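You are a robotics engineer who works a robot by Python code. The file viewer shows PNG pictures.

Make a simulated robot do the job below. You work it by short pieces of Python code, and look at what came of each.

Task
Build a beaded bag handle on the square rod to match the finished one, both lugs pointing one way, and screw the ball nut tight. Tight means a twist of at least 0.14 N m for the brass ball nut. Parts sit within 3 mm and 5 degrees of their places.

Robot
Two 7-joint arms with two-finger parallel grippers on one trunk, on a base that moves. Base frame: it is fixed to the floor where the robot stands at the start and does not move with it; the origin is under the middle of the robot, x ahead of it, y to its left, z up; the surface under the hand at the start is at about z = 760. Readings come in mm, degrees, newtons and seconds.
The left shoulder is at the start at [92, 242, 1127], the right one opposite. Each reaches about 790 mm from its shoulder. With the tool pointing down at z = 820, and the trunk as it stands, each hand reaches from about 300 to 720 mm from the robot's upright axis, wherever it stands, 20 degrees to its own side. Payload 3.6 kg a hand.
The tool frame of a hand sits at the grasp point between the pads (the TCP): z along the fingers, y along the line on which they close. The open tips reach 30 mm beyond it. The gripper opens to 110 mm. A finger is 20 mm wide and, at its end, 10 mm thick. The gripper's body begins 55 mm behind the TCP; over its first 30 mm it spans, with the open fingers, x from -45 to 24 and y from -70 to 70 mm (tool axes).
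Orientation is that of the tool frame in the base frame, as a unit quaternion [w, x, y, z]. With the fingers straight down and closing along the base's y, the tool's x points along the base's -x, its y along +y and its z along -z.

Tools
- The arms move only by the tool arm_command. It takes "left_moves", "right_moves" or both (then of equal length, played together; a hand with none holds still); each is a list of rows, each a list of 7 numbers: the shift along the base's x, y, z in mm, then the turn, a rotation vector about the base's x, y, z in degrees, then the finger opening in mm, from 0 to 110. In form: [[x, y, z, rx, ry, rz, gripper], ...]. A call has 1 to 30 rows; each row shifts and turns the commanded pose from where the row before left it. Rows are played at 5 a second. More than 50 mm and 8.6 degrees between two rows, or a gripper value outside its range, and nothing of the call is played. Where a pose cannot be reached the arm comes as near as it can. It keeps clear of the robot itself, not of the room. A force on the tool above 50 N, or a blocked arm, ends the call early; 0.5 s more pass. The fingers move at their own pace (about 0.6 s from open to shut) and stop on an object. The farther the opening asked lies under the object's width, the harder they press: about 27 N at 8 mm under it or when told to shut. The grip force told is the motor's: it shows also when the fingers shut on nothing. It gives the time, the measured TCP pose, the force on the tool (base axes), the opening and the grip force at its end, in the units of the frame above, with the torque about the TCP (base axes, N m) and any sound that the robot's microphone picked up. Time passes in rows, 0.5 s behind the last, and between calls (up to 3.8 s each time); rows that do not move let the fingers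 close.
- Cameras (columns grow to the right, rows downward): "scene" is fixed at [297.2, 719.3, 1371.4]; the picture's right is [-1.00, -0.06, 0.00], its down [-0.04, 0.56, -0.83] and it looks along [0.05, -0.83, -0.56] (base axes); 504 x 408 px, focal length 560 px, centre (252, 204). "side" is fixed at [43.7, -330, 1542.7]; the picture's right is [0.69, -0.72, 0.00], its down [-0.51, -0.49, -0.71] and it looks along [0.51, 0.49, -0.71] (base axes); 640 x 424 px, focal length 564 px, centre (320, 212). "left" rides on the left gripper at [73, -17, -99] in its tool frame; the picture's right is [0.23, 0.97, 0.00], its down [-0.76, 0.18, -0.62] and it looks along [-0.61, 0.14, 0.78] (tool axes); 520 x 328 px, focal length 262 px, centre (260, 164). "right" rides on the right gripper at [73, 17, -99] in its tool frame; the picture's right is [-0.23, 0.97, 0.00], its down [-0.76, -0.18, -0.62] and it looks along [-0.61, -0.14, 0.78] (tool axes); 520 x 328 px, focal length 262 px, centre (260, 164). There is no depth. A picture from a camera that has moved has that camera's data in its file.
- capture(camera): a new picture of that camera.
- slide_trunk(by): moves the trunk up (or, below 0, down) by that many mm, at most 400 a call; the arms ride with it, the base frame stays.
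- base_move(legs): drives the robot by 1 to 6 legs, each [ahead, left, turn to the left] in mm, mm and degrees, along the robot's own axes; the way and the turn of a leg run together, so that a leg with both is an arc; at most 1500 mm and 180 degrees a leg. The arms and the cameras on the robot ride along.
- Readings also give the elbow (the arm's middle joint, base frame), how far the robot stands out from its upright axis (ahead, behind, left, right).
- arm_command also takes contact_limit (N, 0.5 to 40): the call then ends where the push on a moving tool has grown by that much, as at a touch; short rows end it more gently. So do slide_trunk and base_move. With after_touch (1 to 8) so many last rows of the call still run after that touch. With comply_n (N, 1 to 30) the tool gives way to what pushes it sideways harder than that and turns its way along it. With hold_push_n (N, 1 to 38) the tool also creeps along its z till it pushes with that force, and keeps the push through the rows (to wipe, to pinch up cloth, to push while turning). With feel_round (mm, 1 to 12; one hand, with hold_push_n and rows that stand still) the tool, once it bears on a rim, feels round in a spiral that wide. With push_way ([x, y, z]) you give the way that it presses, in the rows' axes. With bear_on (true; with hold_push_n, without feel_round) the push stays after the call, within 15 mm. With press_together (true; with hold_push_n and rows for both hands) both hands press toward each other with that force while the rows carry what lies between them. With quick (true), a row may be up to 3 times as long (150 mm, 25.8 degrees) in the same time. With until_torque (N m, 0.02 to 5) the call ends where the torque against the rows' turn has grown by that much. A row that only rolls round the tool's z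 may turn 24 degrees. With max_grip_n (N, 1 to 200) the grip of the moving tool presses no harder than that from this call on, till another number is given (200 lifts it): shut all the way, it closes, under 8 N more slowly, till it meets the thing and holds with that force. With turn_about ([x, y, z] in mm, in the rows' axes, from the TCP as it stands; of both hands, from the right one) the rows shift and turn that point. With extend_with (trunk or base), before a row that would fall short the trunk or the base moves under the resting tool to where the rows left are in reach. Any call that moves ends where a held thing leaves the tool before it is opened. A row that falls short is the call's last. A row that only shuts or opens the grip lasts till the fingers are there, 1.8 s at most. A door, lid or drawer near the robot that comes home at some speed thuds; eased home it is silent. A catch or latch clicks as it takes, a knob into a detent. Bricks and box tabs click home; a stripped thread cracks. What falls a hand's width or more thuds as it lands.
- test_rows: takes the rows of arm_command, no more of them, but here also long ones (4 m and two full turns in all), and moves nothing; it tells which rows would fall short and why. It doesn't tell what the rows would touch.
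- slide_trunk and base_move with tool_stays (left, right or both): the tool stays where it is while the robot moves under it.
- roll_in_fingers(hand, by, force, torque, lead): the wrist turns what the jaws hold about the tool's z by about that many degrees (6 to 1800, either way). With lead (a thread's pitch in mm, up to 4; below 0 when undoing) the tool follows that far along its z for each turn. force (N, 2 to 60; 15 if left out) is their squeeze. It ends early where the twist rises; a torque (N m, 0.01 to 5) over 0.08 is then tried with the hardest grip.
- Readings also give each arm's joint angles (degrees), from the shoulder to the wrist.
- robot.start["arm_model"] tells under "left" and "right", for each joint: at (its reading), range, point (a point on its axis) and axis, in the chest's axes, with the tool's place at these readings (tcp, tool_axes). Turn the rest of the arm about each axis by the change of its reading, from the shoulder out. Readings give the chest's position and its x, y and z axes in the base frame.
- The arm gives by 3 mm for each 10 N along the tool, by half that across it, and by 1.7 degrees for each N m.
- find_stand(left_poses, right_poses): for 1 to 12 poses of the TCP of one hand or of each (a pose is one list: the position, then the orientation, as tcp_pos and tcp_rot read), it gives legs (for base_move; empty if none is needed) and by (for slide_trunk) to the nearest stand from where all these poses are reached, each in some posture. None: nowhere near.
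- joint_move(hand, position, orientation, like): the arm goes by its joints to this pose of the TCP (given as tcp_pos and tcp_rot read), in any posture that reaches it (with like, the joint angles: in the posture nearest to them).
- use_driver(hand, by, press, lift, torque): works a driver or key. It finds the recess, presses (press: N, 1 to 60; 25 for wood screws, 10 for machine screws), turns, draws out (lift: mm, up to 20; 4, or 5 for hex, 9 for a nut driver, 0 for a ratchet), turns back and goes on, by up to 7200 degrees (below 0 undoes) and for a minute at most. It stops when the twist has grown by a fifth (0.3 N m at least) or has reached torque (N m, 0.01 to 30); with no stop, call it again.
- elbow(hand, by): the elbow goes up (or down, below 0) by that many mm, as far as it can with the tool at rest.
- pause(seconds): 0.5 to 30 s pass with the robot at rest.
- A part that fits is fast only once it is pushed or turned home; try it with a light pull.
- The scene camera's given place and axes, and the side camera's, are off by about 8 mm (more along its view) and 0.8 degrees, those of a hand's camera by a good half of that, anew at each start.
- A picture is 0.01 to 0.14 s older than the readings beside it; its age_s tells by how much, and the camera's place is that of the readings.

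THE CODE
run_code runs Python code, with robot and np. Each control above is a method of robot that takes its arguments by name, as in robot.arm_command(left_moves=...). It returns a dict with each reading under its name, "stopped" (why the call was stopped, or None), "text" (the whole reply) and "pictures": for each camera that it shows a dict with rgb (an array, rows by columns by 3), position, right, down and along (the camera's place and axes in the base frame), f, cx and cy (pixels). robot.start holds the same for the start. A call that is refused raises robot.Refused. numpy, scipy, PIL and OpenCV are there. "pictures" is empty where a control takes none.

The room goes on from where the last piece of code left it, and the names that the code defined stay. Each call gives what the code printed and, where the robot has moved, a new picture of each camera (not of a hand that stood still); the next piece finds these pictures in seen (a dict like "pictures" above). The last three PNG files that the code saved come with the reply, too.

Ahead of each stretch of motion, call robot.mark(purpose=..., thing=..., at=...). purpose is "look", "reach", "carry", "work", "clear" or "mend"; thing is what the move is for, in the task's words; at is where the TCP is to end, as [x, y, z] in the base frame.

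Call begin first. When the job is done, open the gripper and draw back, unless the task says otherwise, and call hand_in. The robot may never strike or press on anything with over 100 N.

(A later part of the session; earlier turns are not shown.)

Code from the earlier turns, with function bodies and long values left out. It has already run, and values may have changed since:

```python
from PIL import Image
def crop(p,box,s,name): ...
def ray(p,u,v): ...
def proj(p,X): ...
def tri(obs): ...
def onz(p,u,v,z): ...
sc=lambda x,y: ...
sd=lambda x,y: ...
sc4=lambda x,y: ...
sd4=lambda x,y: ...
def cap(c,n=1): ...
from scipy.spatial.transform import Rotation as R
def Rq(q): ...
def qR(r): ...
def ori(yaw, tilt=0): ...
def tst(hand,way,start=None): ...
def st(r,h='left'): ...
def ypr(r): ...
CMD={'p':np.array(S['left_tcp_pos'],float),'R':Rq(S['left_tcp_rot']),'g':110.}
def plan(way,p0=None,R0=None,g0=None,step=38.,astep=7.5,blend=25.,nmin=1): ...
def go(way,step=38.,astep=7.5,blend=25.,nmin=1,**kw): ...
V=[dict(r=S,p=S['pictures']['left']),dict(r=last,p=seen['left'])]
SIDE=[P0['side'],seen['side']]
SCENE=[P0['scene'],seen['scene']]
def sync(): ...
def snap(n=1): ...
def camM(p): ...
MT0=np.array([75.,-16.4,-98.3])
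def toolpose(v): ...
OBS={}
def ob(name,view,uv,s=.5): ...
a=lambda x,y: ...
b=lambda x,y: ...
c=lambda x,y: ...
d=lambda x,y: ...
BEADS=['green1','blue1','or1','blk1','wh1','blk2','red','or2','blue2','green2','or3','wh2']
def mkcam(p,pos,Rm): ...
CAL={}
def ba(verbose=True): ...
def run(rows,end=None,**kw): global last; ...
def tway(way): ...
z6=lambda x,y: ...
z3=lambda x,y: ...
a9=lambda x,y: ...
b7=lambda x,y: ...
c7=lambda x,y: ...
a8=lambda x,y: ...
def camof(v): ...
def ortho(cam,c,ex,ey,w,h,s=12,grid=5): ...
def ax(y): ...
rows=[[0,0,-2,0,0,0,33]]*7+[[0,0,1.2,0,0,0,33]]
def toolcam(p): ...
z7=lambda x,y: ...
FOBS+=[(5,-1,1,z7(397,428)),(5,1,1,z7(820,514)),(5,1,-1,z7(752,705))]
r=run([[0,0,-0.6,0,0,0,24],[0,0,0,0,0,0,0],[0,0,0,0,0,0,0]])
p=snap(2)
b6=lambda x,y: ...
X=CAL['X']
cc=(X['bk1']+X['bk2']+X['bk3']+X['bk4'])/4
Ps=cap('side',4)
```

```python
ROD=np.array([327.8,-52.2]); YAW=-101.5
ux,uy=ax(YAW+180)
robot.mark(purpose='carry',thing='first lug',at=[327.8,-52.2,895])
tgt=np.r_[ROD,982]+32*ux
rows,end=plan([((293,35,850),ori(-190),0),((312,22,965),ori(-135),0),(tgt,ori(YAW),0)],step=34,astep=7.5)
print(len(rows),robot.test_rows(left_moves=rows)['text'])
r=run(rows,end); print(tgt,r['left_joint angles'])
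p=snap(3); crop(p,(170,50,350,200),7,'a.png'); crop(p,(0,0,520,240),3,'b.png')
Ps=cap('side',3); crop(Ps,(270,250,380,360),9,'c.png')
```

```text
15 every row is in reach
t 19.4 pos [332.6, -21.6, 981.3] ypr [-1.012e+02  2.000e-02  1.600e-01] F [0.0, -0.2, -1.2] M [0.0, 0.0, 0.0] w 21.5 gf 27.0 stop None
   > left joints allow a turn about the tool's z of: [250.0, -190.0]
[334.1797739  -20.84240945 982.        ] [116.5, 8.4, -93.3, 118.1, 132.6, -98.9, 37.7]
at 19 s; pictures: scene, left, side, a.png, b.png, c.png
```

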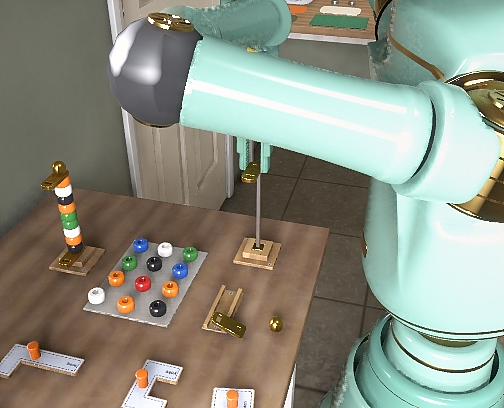

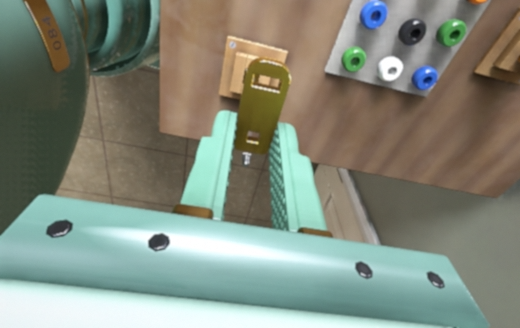

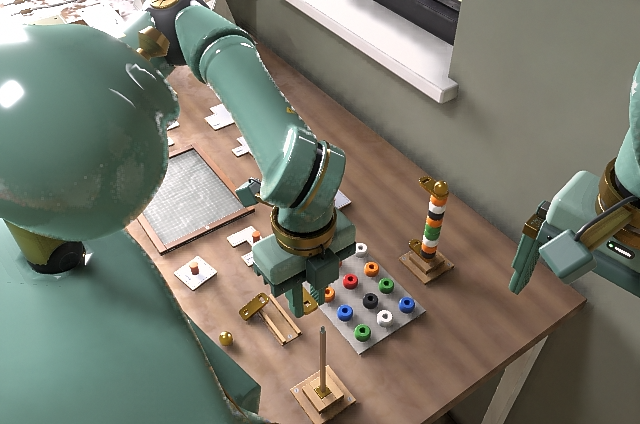

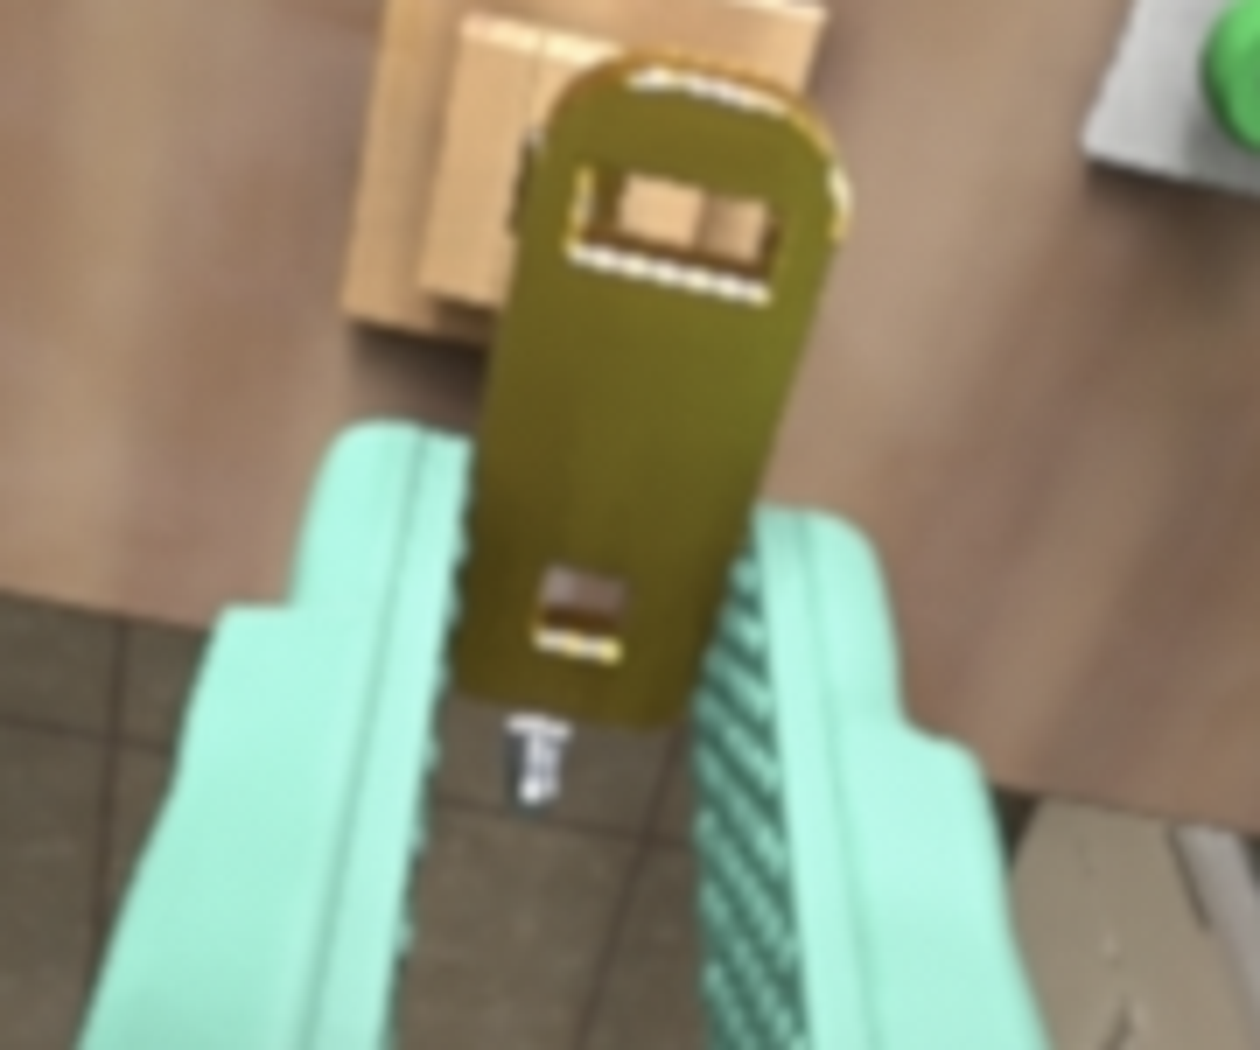

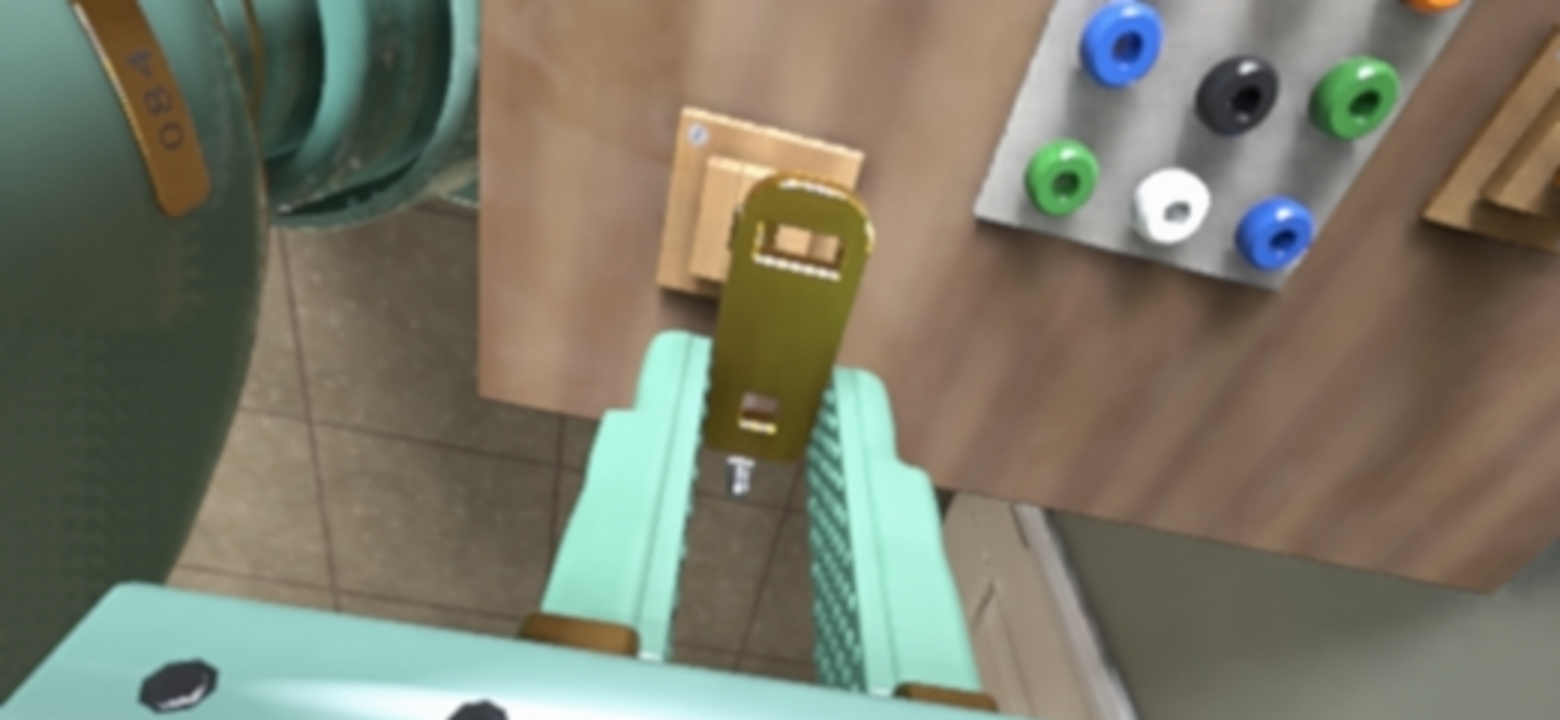

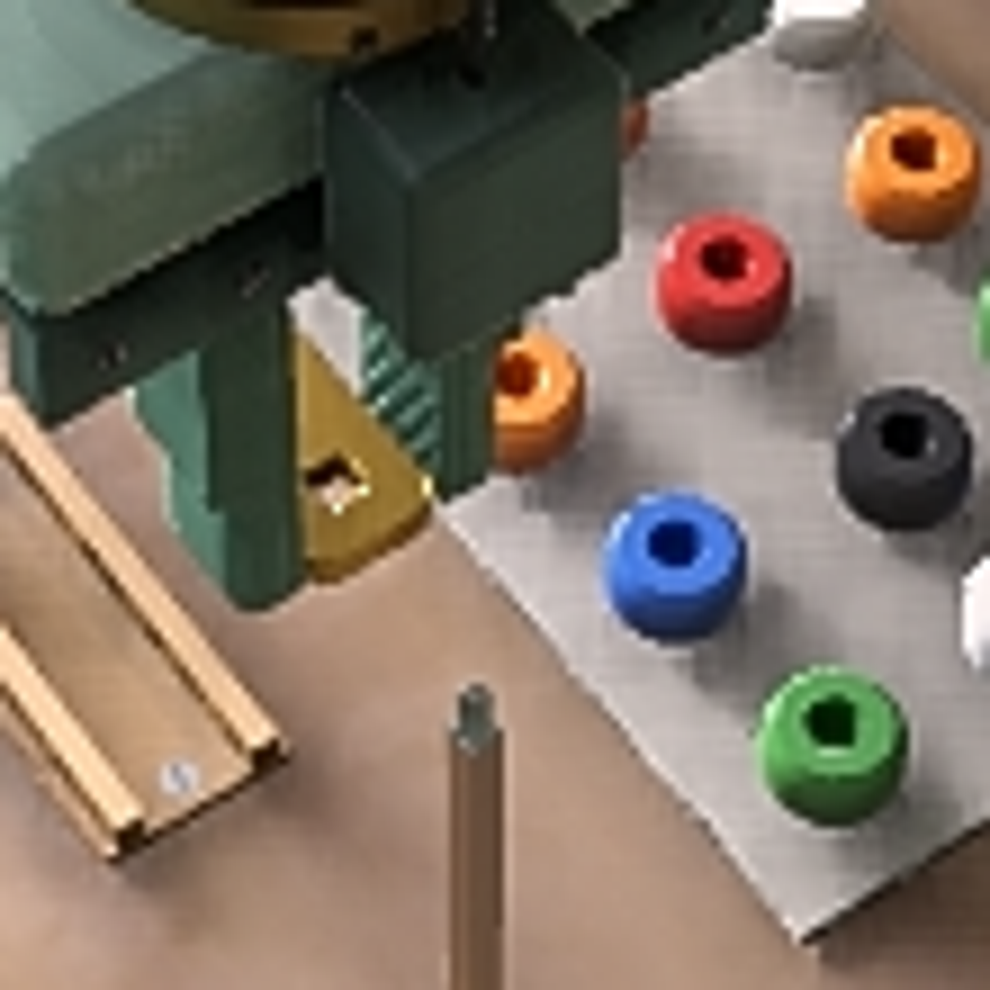

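```python
i=len(V)-1; print(i)
s9=lambda x,y:(270+x/9,250+y/9)
for k,uv in dict(scr1=z3(697,134),basec1=z3(683,108),basec2=z7(828,10),basec4=z7(342,315),blue1=z3(1122,44),blk2=z3(1238,96),green2=z3(1355,98),green1=z3(1063,178),wh1=z3(1171,206),blue2=z3(1275,234),mat1=z3(975,212),mat3=z3(1279,287),bk1=z7(457,42),bk4=z7(418,290)).items(): ob(k,i,uv,.5)
ob('tip',i,z7(531,790),.5); ob('tip','side',(322.7,327.5),.4)
ob('hole7',i,z7(582,608),.5); ob('hole7','side',s9(335,484),.4)
ba(False); X=CAL['X']
for k in ('tip','hole7','rodbase','green1'): print(k,X[k].round(2),[(o[0],np.round(proj(CAL['C'][o[0]],X[k])-o[1:3],1)) for o in OBS[k]])
print('tip-hole',X['tip']-X['hole7'],'view corr',CAL['x'][20:20+6*7].reshape(-1,6).round(2))
print('hole in tool',onz(toolcam(p),*z7(582,608),26.2).round(2),'slot',onz(toolcam(p),*z7(678,232),26.2).round(2))
print(ypr(toolpose(V[i])[1]),V[i]['p']['position']-toolpose(V[i])[1].apply(MT0))
# lug edge directions in tool frame
im=ortho(toolcam(p),[15,0,26.2],[1,0,0],[0,-1,0],80,34,14); Image.fromarray(im).save('a.png')
crop(p,(235,145,265,175),25,'b.png')
```

```text
7
mount [ 76.56 -14.46 -97.96] [0.04 0.43 0.01] +- [0.51 0.38 0.8  0.08 0.13 0.17] side [ -0.64  11.68 -10.29  -0.11   0.35  -0.33] scene [-5.69  1.39 -1.11 -0.79  0.38  0.15] fing [-0.29 -0.11] cost 79.0 438
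tip [327.69 -52.26 938.6 ] [(7, array([0., 0.])), ('side', array([-0.,  0.]))]
hole7 [332.29 -21.61 954.22] [(7, array([-0., -0.])), ('side', array([ 0., -0.]))]
rodbase [328.23 -52.68 775.2 ] [('scene', array([0.1, 0.1])), ('side', array([ 0.1, -0.1]))]
green1 [443.99 -29.34 770.87] [('scene', array([-0.1,  0.1])), ('side', array([0.1, 0.2])), (1, array([0.2, 0.3])), (7, array([-0.4, -0.1]))]
tip-hole [ -4.60437896 -30.64456508 -15.62094007] view corr [[-0.07 -0.15  0.02 -0.04  0.02 -0.01]
 [ 0.14  0.1  -0.09  0.03 -0.02  0.05]
 [-0.22  0.44  0.21  0.03 -0.04  0.  ]
 [-0.37 -0.03  0.55  0.02  0.02 -0.08]
 [ 0.78 -0.44  0.25 -0.02 -0.03  0.02]
 [ 0.04 -0.36 -0.3   0.01  0.03  0.02]
 [-0.05  0.43 -0.76  0.05  0.02 -0.02]]
hole in tool [-0.47 -0.22 26.2 ] slot [30.99 -0.24 26.2 ]
[-1.01145671e+02  7.12121778e-02  1.38684931e-01] [331.44988913 -22.28170935 980.84684366]
at 19 s; pictures: a.png, b.png
```

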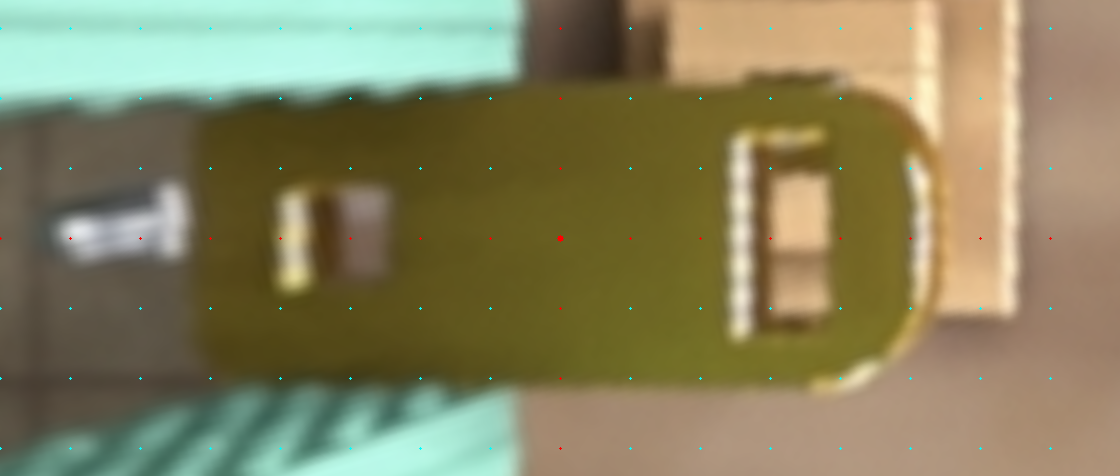

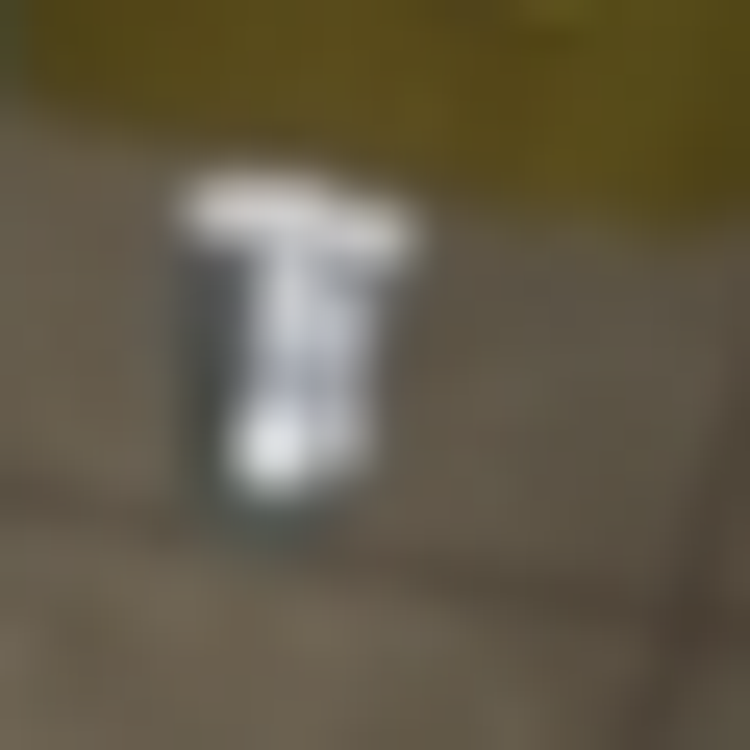

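```python
def rel(d,n=1,rot=(0,0,0),g=None,**kw):
    g=CMD['g'] if g is None else g
    w=np.ones(n)
    if n>2: w[0]=w[-1]=.5
    w/=w.sum()
    rows=[[*map(float,np.array(d)*a),*map(float,np.array(rot)*a),float(g)] for a in w]
    end=(CMD['p']+np.array(d,float),R.from_rotvec(rot,degrees=True)*CMD['R'],g)
    return run(rows,end,**kw)
r=rel([-4.6,-30.6,-7.5],3,rot=(0,0,-0.4))
p=snap(3); crop(p,(225,110,285,170),16,'a.png')
Ps=cap('side',3); crop(Ps,(300,300,345,345),20,'b.png')
t,Rt=toolpose(V[-1]); print('pred tip px',proj(camof(V[-1]),X['tip']), (proj(camof(V[-1]),X['tip'])-[225,110])*16, V[-1]['p']['position']-Rt.apply(MT0))
```

```text
t 20.4 pos [329.1, -52.2, 972.9] ypr [-1.0161e+02  2.0000e-02  1.6000e-01] F [-0.5, 0.6, -0.5] M [0.02, 0.03, 0.04] w 21.5 gf 27.5 stop None
   > left joints allow a turn about the tool's z of: [250.0, -180.0]
pred tip px [251.48063997 128.92984419] [423.69023949 302.8775071 ] [327.21495513 -52.55117456 972.93208375]
at 20 s; pictures: scene, left, side, a.png, b.png
```

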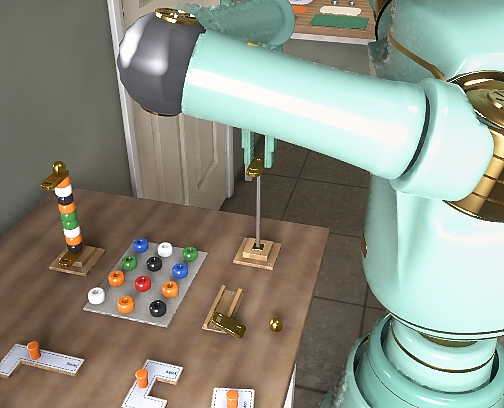

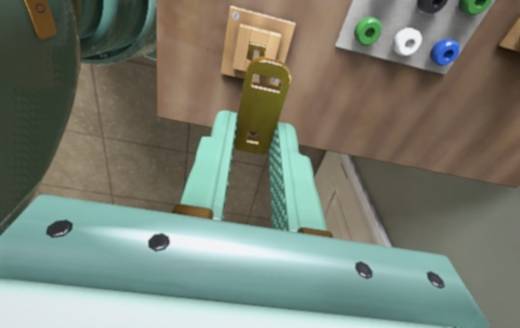

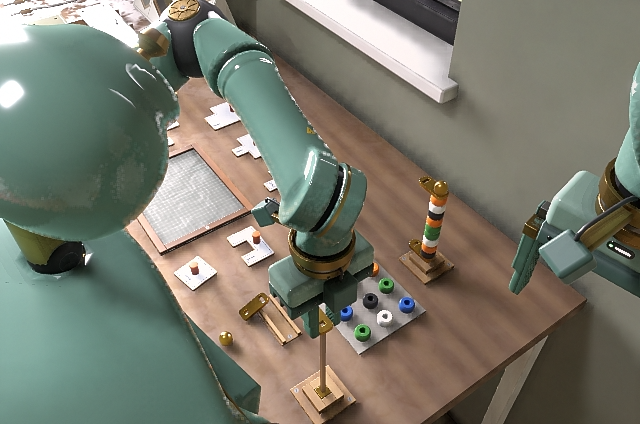

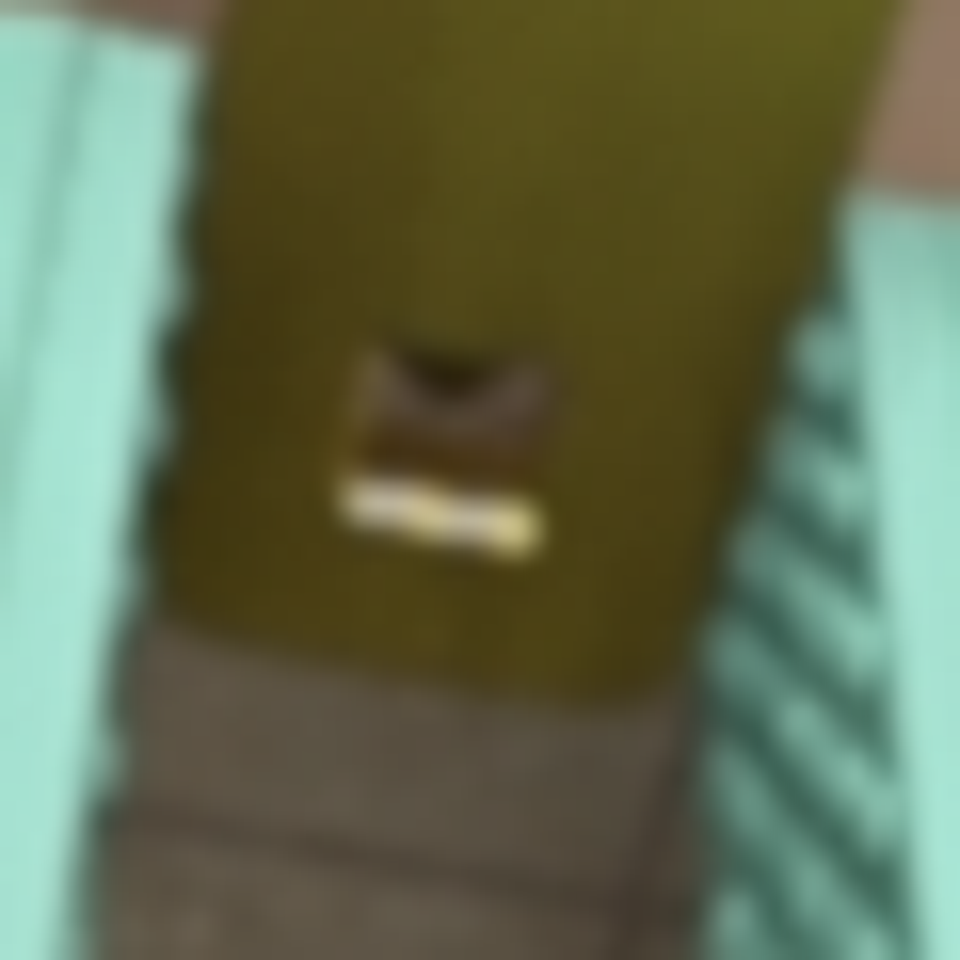

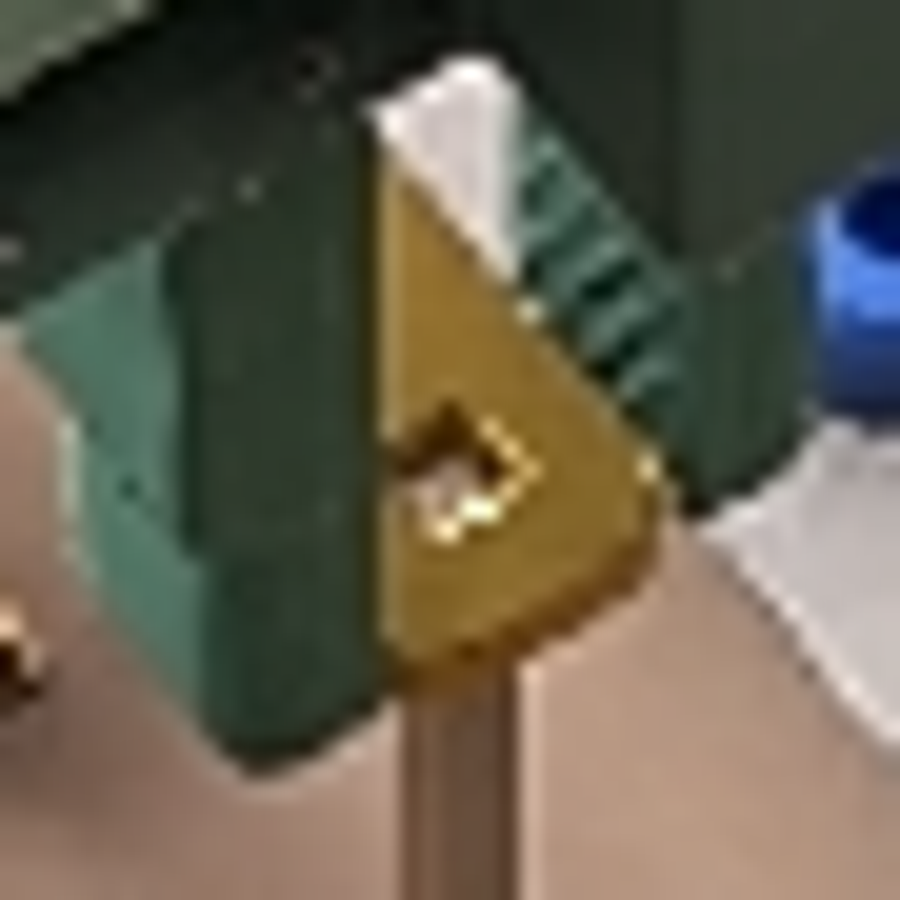

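```python
r=run([[0,0,-2,0,0,0,0]]*11,contact_limit=2.5)
p=snap(3); crop(p,(225,110,285,170),16,'a.png')
Ps=cap('side',3); crop(Ps,(300,305,345,350),20,'b.png')
```

```text
t 23.2 pos [328.0, -52.2, 951.0] ypr [-101.61    0.      0.  ] F [0.3, -0.8, -0.7] M [-0.02, 0.01, -0.02] w 21.5 gf 27.3 stop None
   > left joints allow a turn about the tool's z of: [250.0, -180.0]
at 23 s; pictures: scene, left, side, a.png, b.png
```

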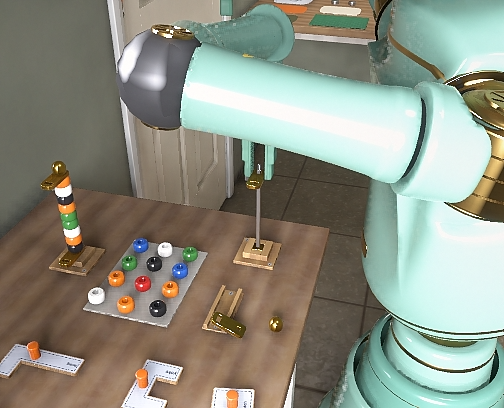

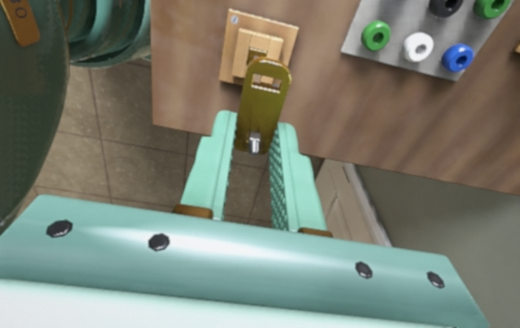

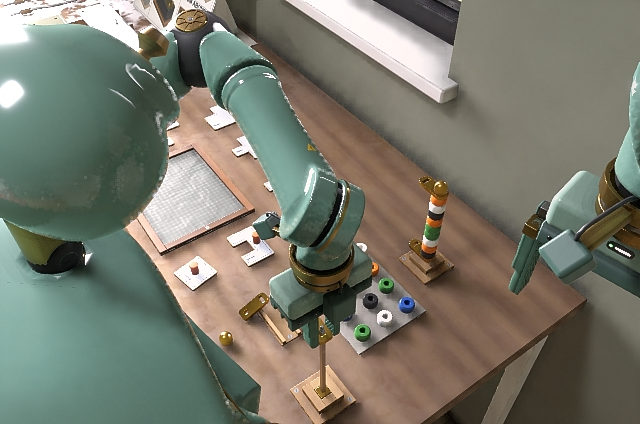

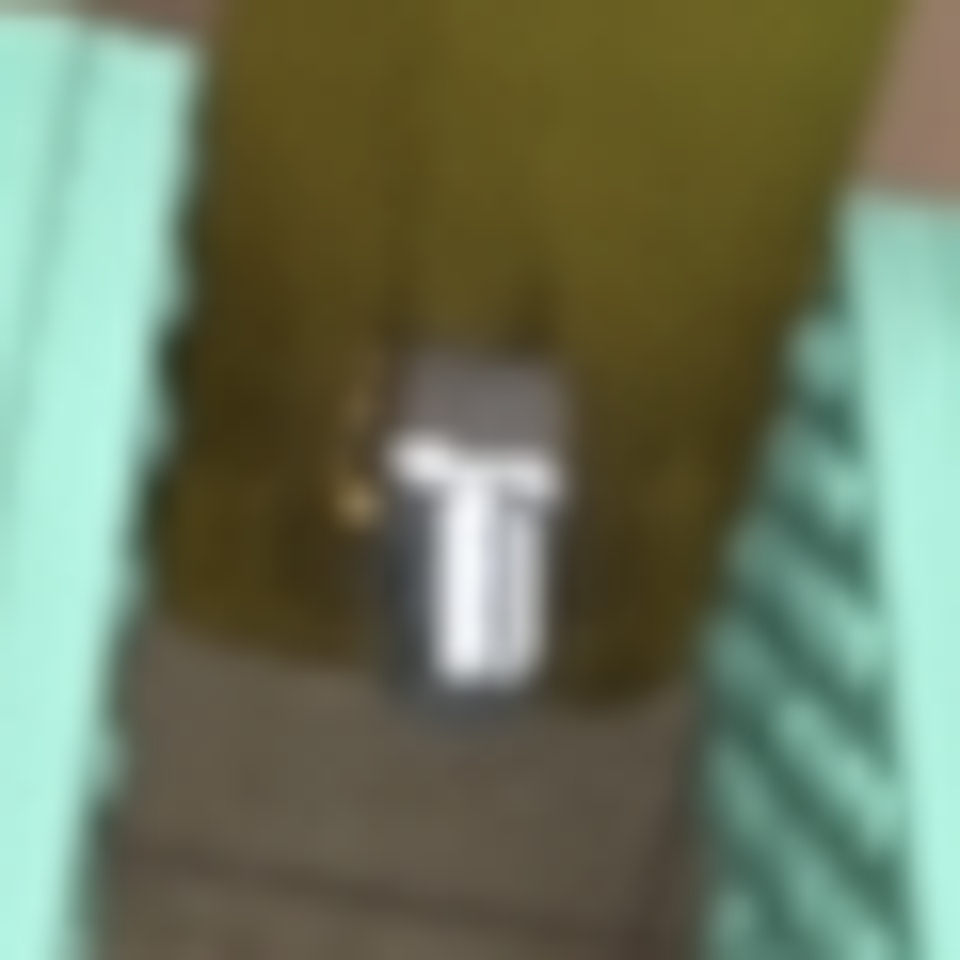

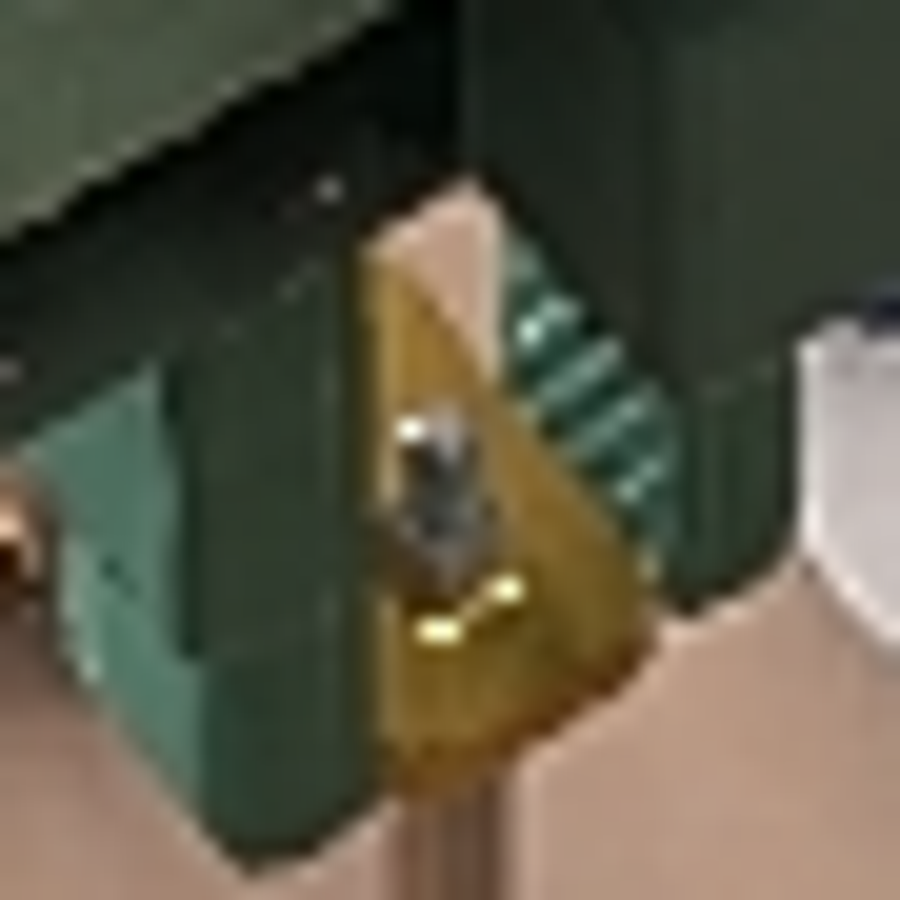

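```python
rows=[[0.3,-0.2,-5,0,0,0,0]]+[[0,0,-5,0,0,0,0]]*11
r=run(rows,(CMD['p']+[.3,-.2,-60],CMD['R'],0),contact_limit=4)
p=snap(2); crop(p,(170,30,350,260),4,'a.png')
if not r['stopped'] and r['left_tcp_pos'][2]<894:
    robot.mark(purpose='clear',thing='first lug',at=[328,-52,985])
    r=run([[0,0,0,0,0,0,36],[0,0,0,0,0,0,36]],(CMD['p'],CMD['R'],36))
    p=snap(2); crop(p,(170,0,350,230),4,'b.png')
    Ps=cap('side',2); crop(Ps,(270,310,380,424),8,'c.png')
```

```text
t 26.0 pos [328.9, -51.1, 891.4] ypr [-1.0161e+02  2.0000e-02  1.6000e-01] F [-0.3, 0.1, -0.7] M [-0.01, -0.03, -0.01] w 21.5 gf 26.9 stop None
   > left joints allow a turn about the tool's z of: [240.0, -180.0]
t 26.8 pos [329.3, -51.2, 891.0] ypr [-101.61    0.      0.  ] F [-0.1, -0.1, -0.3] M [0.02, 0.02, 0.01] w 35.4 gf 0.2 stop None
   > left joints allow a turn about the tool's z of: [240.0, -180.0]
at 27 s; pictures: scene, left, side, a.png, b.png, c.png
```

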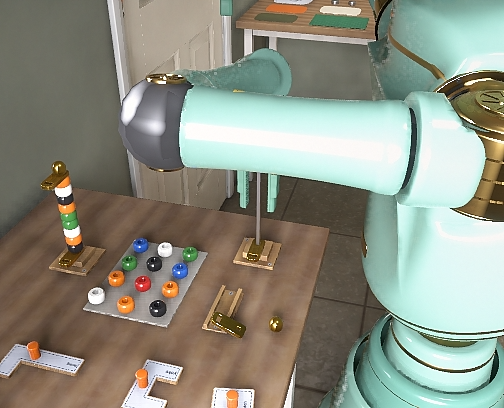

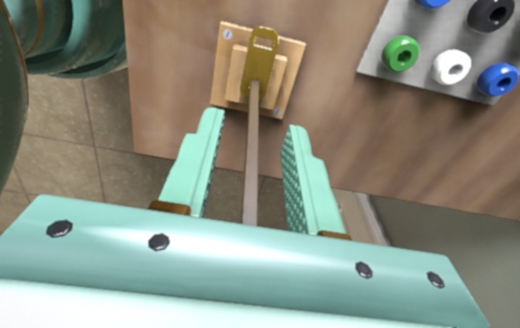

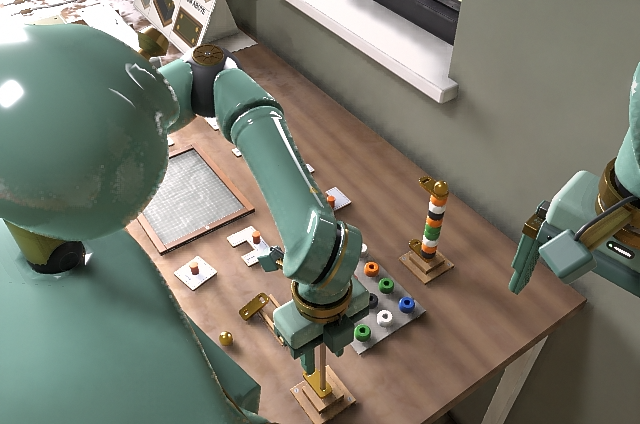

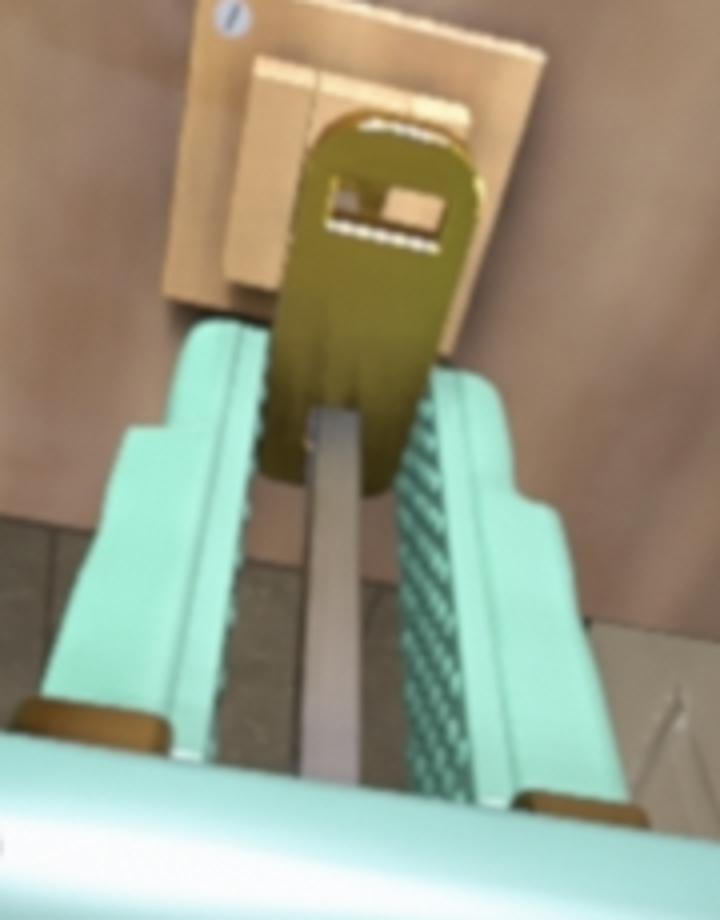

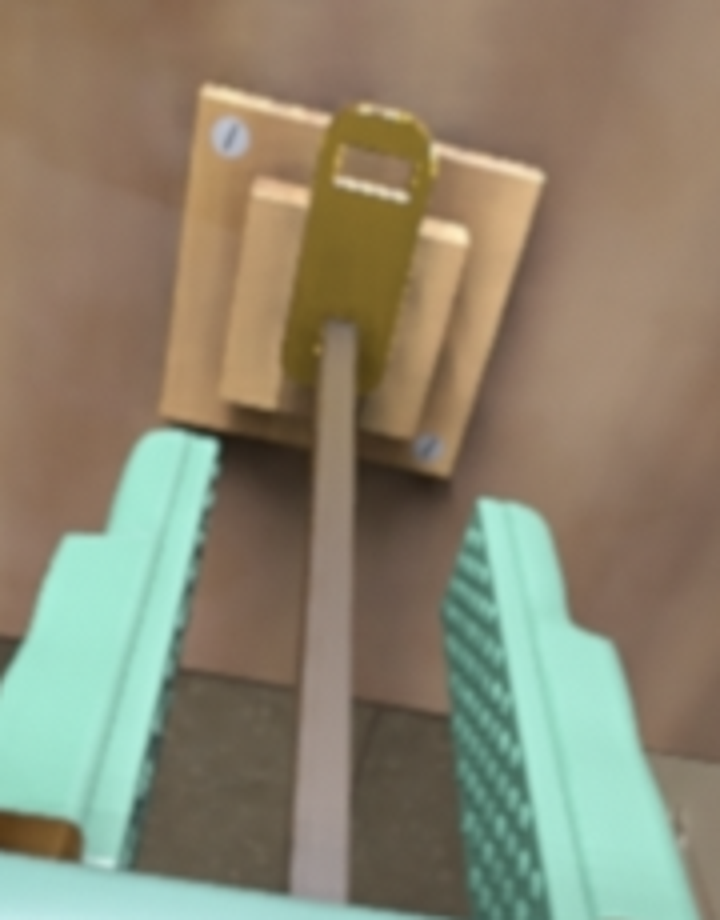

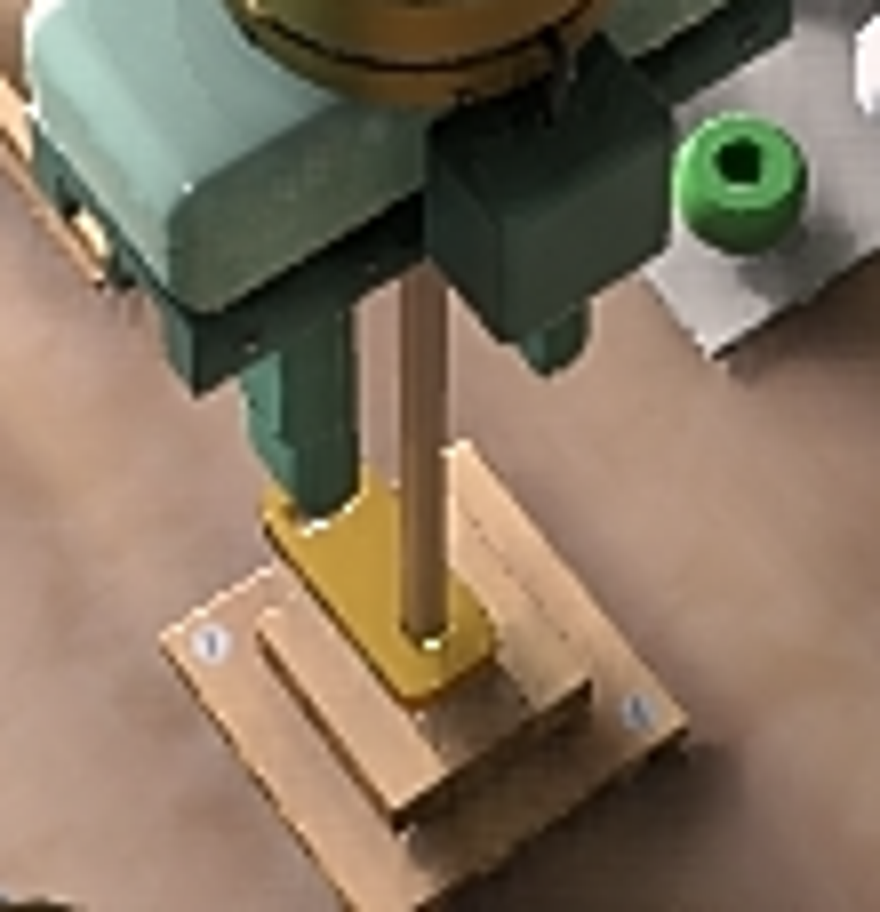

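```python
i=len(V)-1; q4=lambda x,y:(170+x/4,y/4)
for k,uv in dict(scr1=q4(230,137),scr2=q4(427,446),basec4=q4(160,415),basec3=q4(450,478),bk4=q4(220,402),bk3=q4(412,438),bk1=q4(250,196),bk2=q4(470,242)).items(): ob(k,i,uv,.5)
ba(False); X=CAL['X']; C=CAL['C']
print('model ball',tri([(C['scene'],35+190/8,150+143/8),(C['side'],395+368/8,170+140/8)]))
print('model top slot',tri([(C['scene'],35+112/8,150+268/8),(C['side'],395+245/8,170+87/8)]))
print({k:X[k].round(1) for k in BEADS})
GZ=794.5
b=X['blk1']
robot.mark(purpose='reach',thing='black bead',at=[b[0],b[1],GZ])
rows,end=plan([(CMD['p']+np.r_[32*ux[:2],6],ori(YAW),36),((b[0]-25,b[1]-22,850),ori(YAW),36),((b[0],b[1],818),ori(YAW),36)],step=36,blend=15)
print(len(rows),robot.test_rows(left_moves=rows)['text'])
r=run(rows,end)
p=snap(3); crop(p,(190,70,320,190),9,'a.png'); crop(p,(0,0,520,240),3,'b.png')
```

```text
mount [ 76.82 -14.53 -98.13] [ 0.05  0.38 -0.03] +- [0.49 0.37 0.79 0.08 0.12 0.17] side [-0.72 11.25 -9.24 -0.14  0.33 -0.27] scene [-6.76  1.78 -0.71 -0.8   0.34  0.21] fing [-0.27 -0.1 ] cost 86.2 460
model ball (array([636.82731605, -13.18877706, 941.26635747]), [array([0., 0.]), array([ 0., -0.])])
model top slot (array([642.24307865,  18.35226266, 931.86325348]), [array([-0.1, -0. ]), array([-0. ,  0.1])])
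{'green1': array([444.3, -29.4, 771. ]), 'blue1': array([453.3,  15.6, 771. ]), 'or1': array([460.7,  61.7, 771. ]), 'blk1': array([471.4, 105.3, 771. ]), 'wh1': array([489.4, -38.2, 771. ]), 'blk2': array([499.7,   0.8, 771. ]), 'red': array([507.6,  51.4, 771. ]), 'or2': array([522.1, 100.6, 771. ]), 'blue2': array([534.4, -47.8, 771. ]), 'green2': array([542.2,   1.5, 771. ]), 'or3': array([552.7,  42.4, 771. ]), 'wh2': array([572.8,  85. , 771. ])}
8 every row is in reach
t 29.7 pos [472.5, 103.4, 819.5] ypr [-101.61    0.      0.  ] F [1.0, 0.0, 0.6] M [-0.02, 0.01, 0.0] w 35.4 gf 0.1 stop None
   > left joints allow a turn about the tool's z of: [180.0, -190.0]
at 30 s; pictures: scene, left, side, a.png, b.png
```

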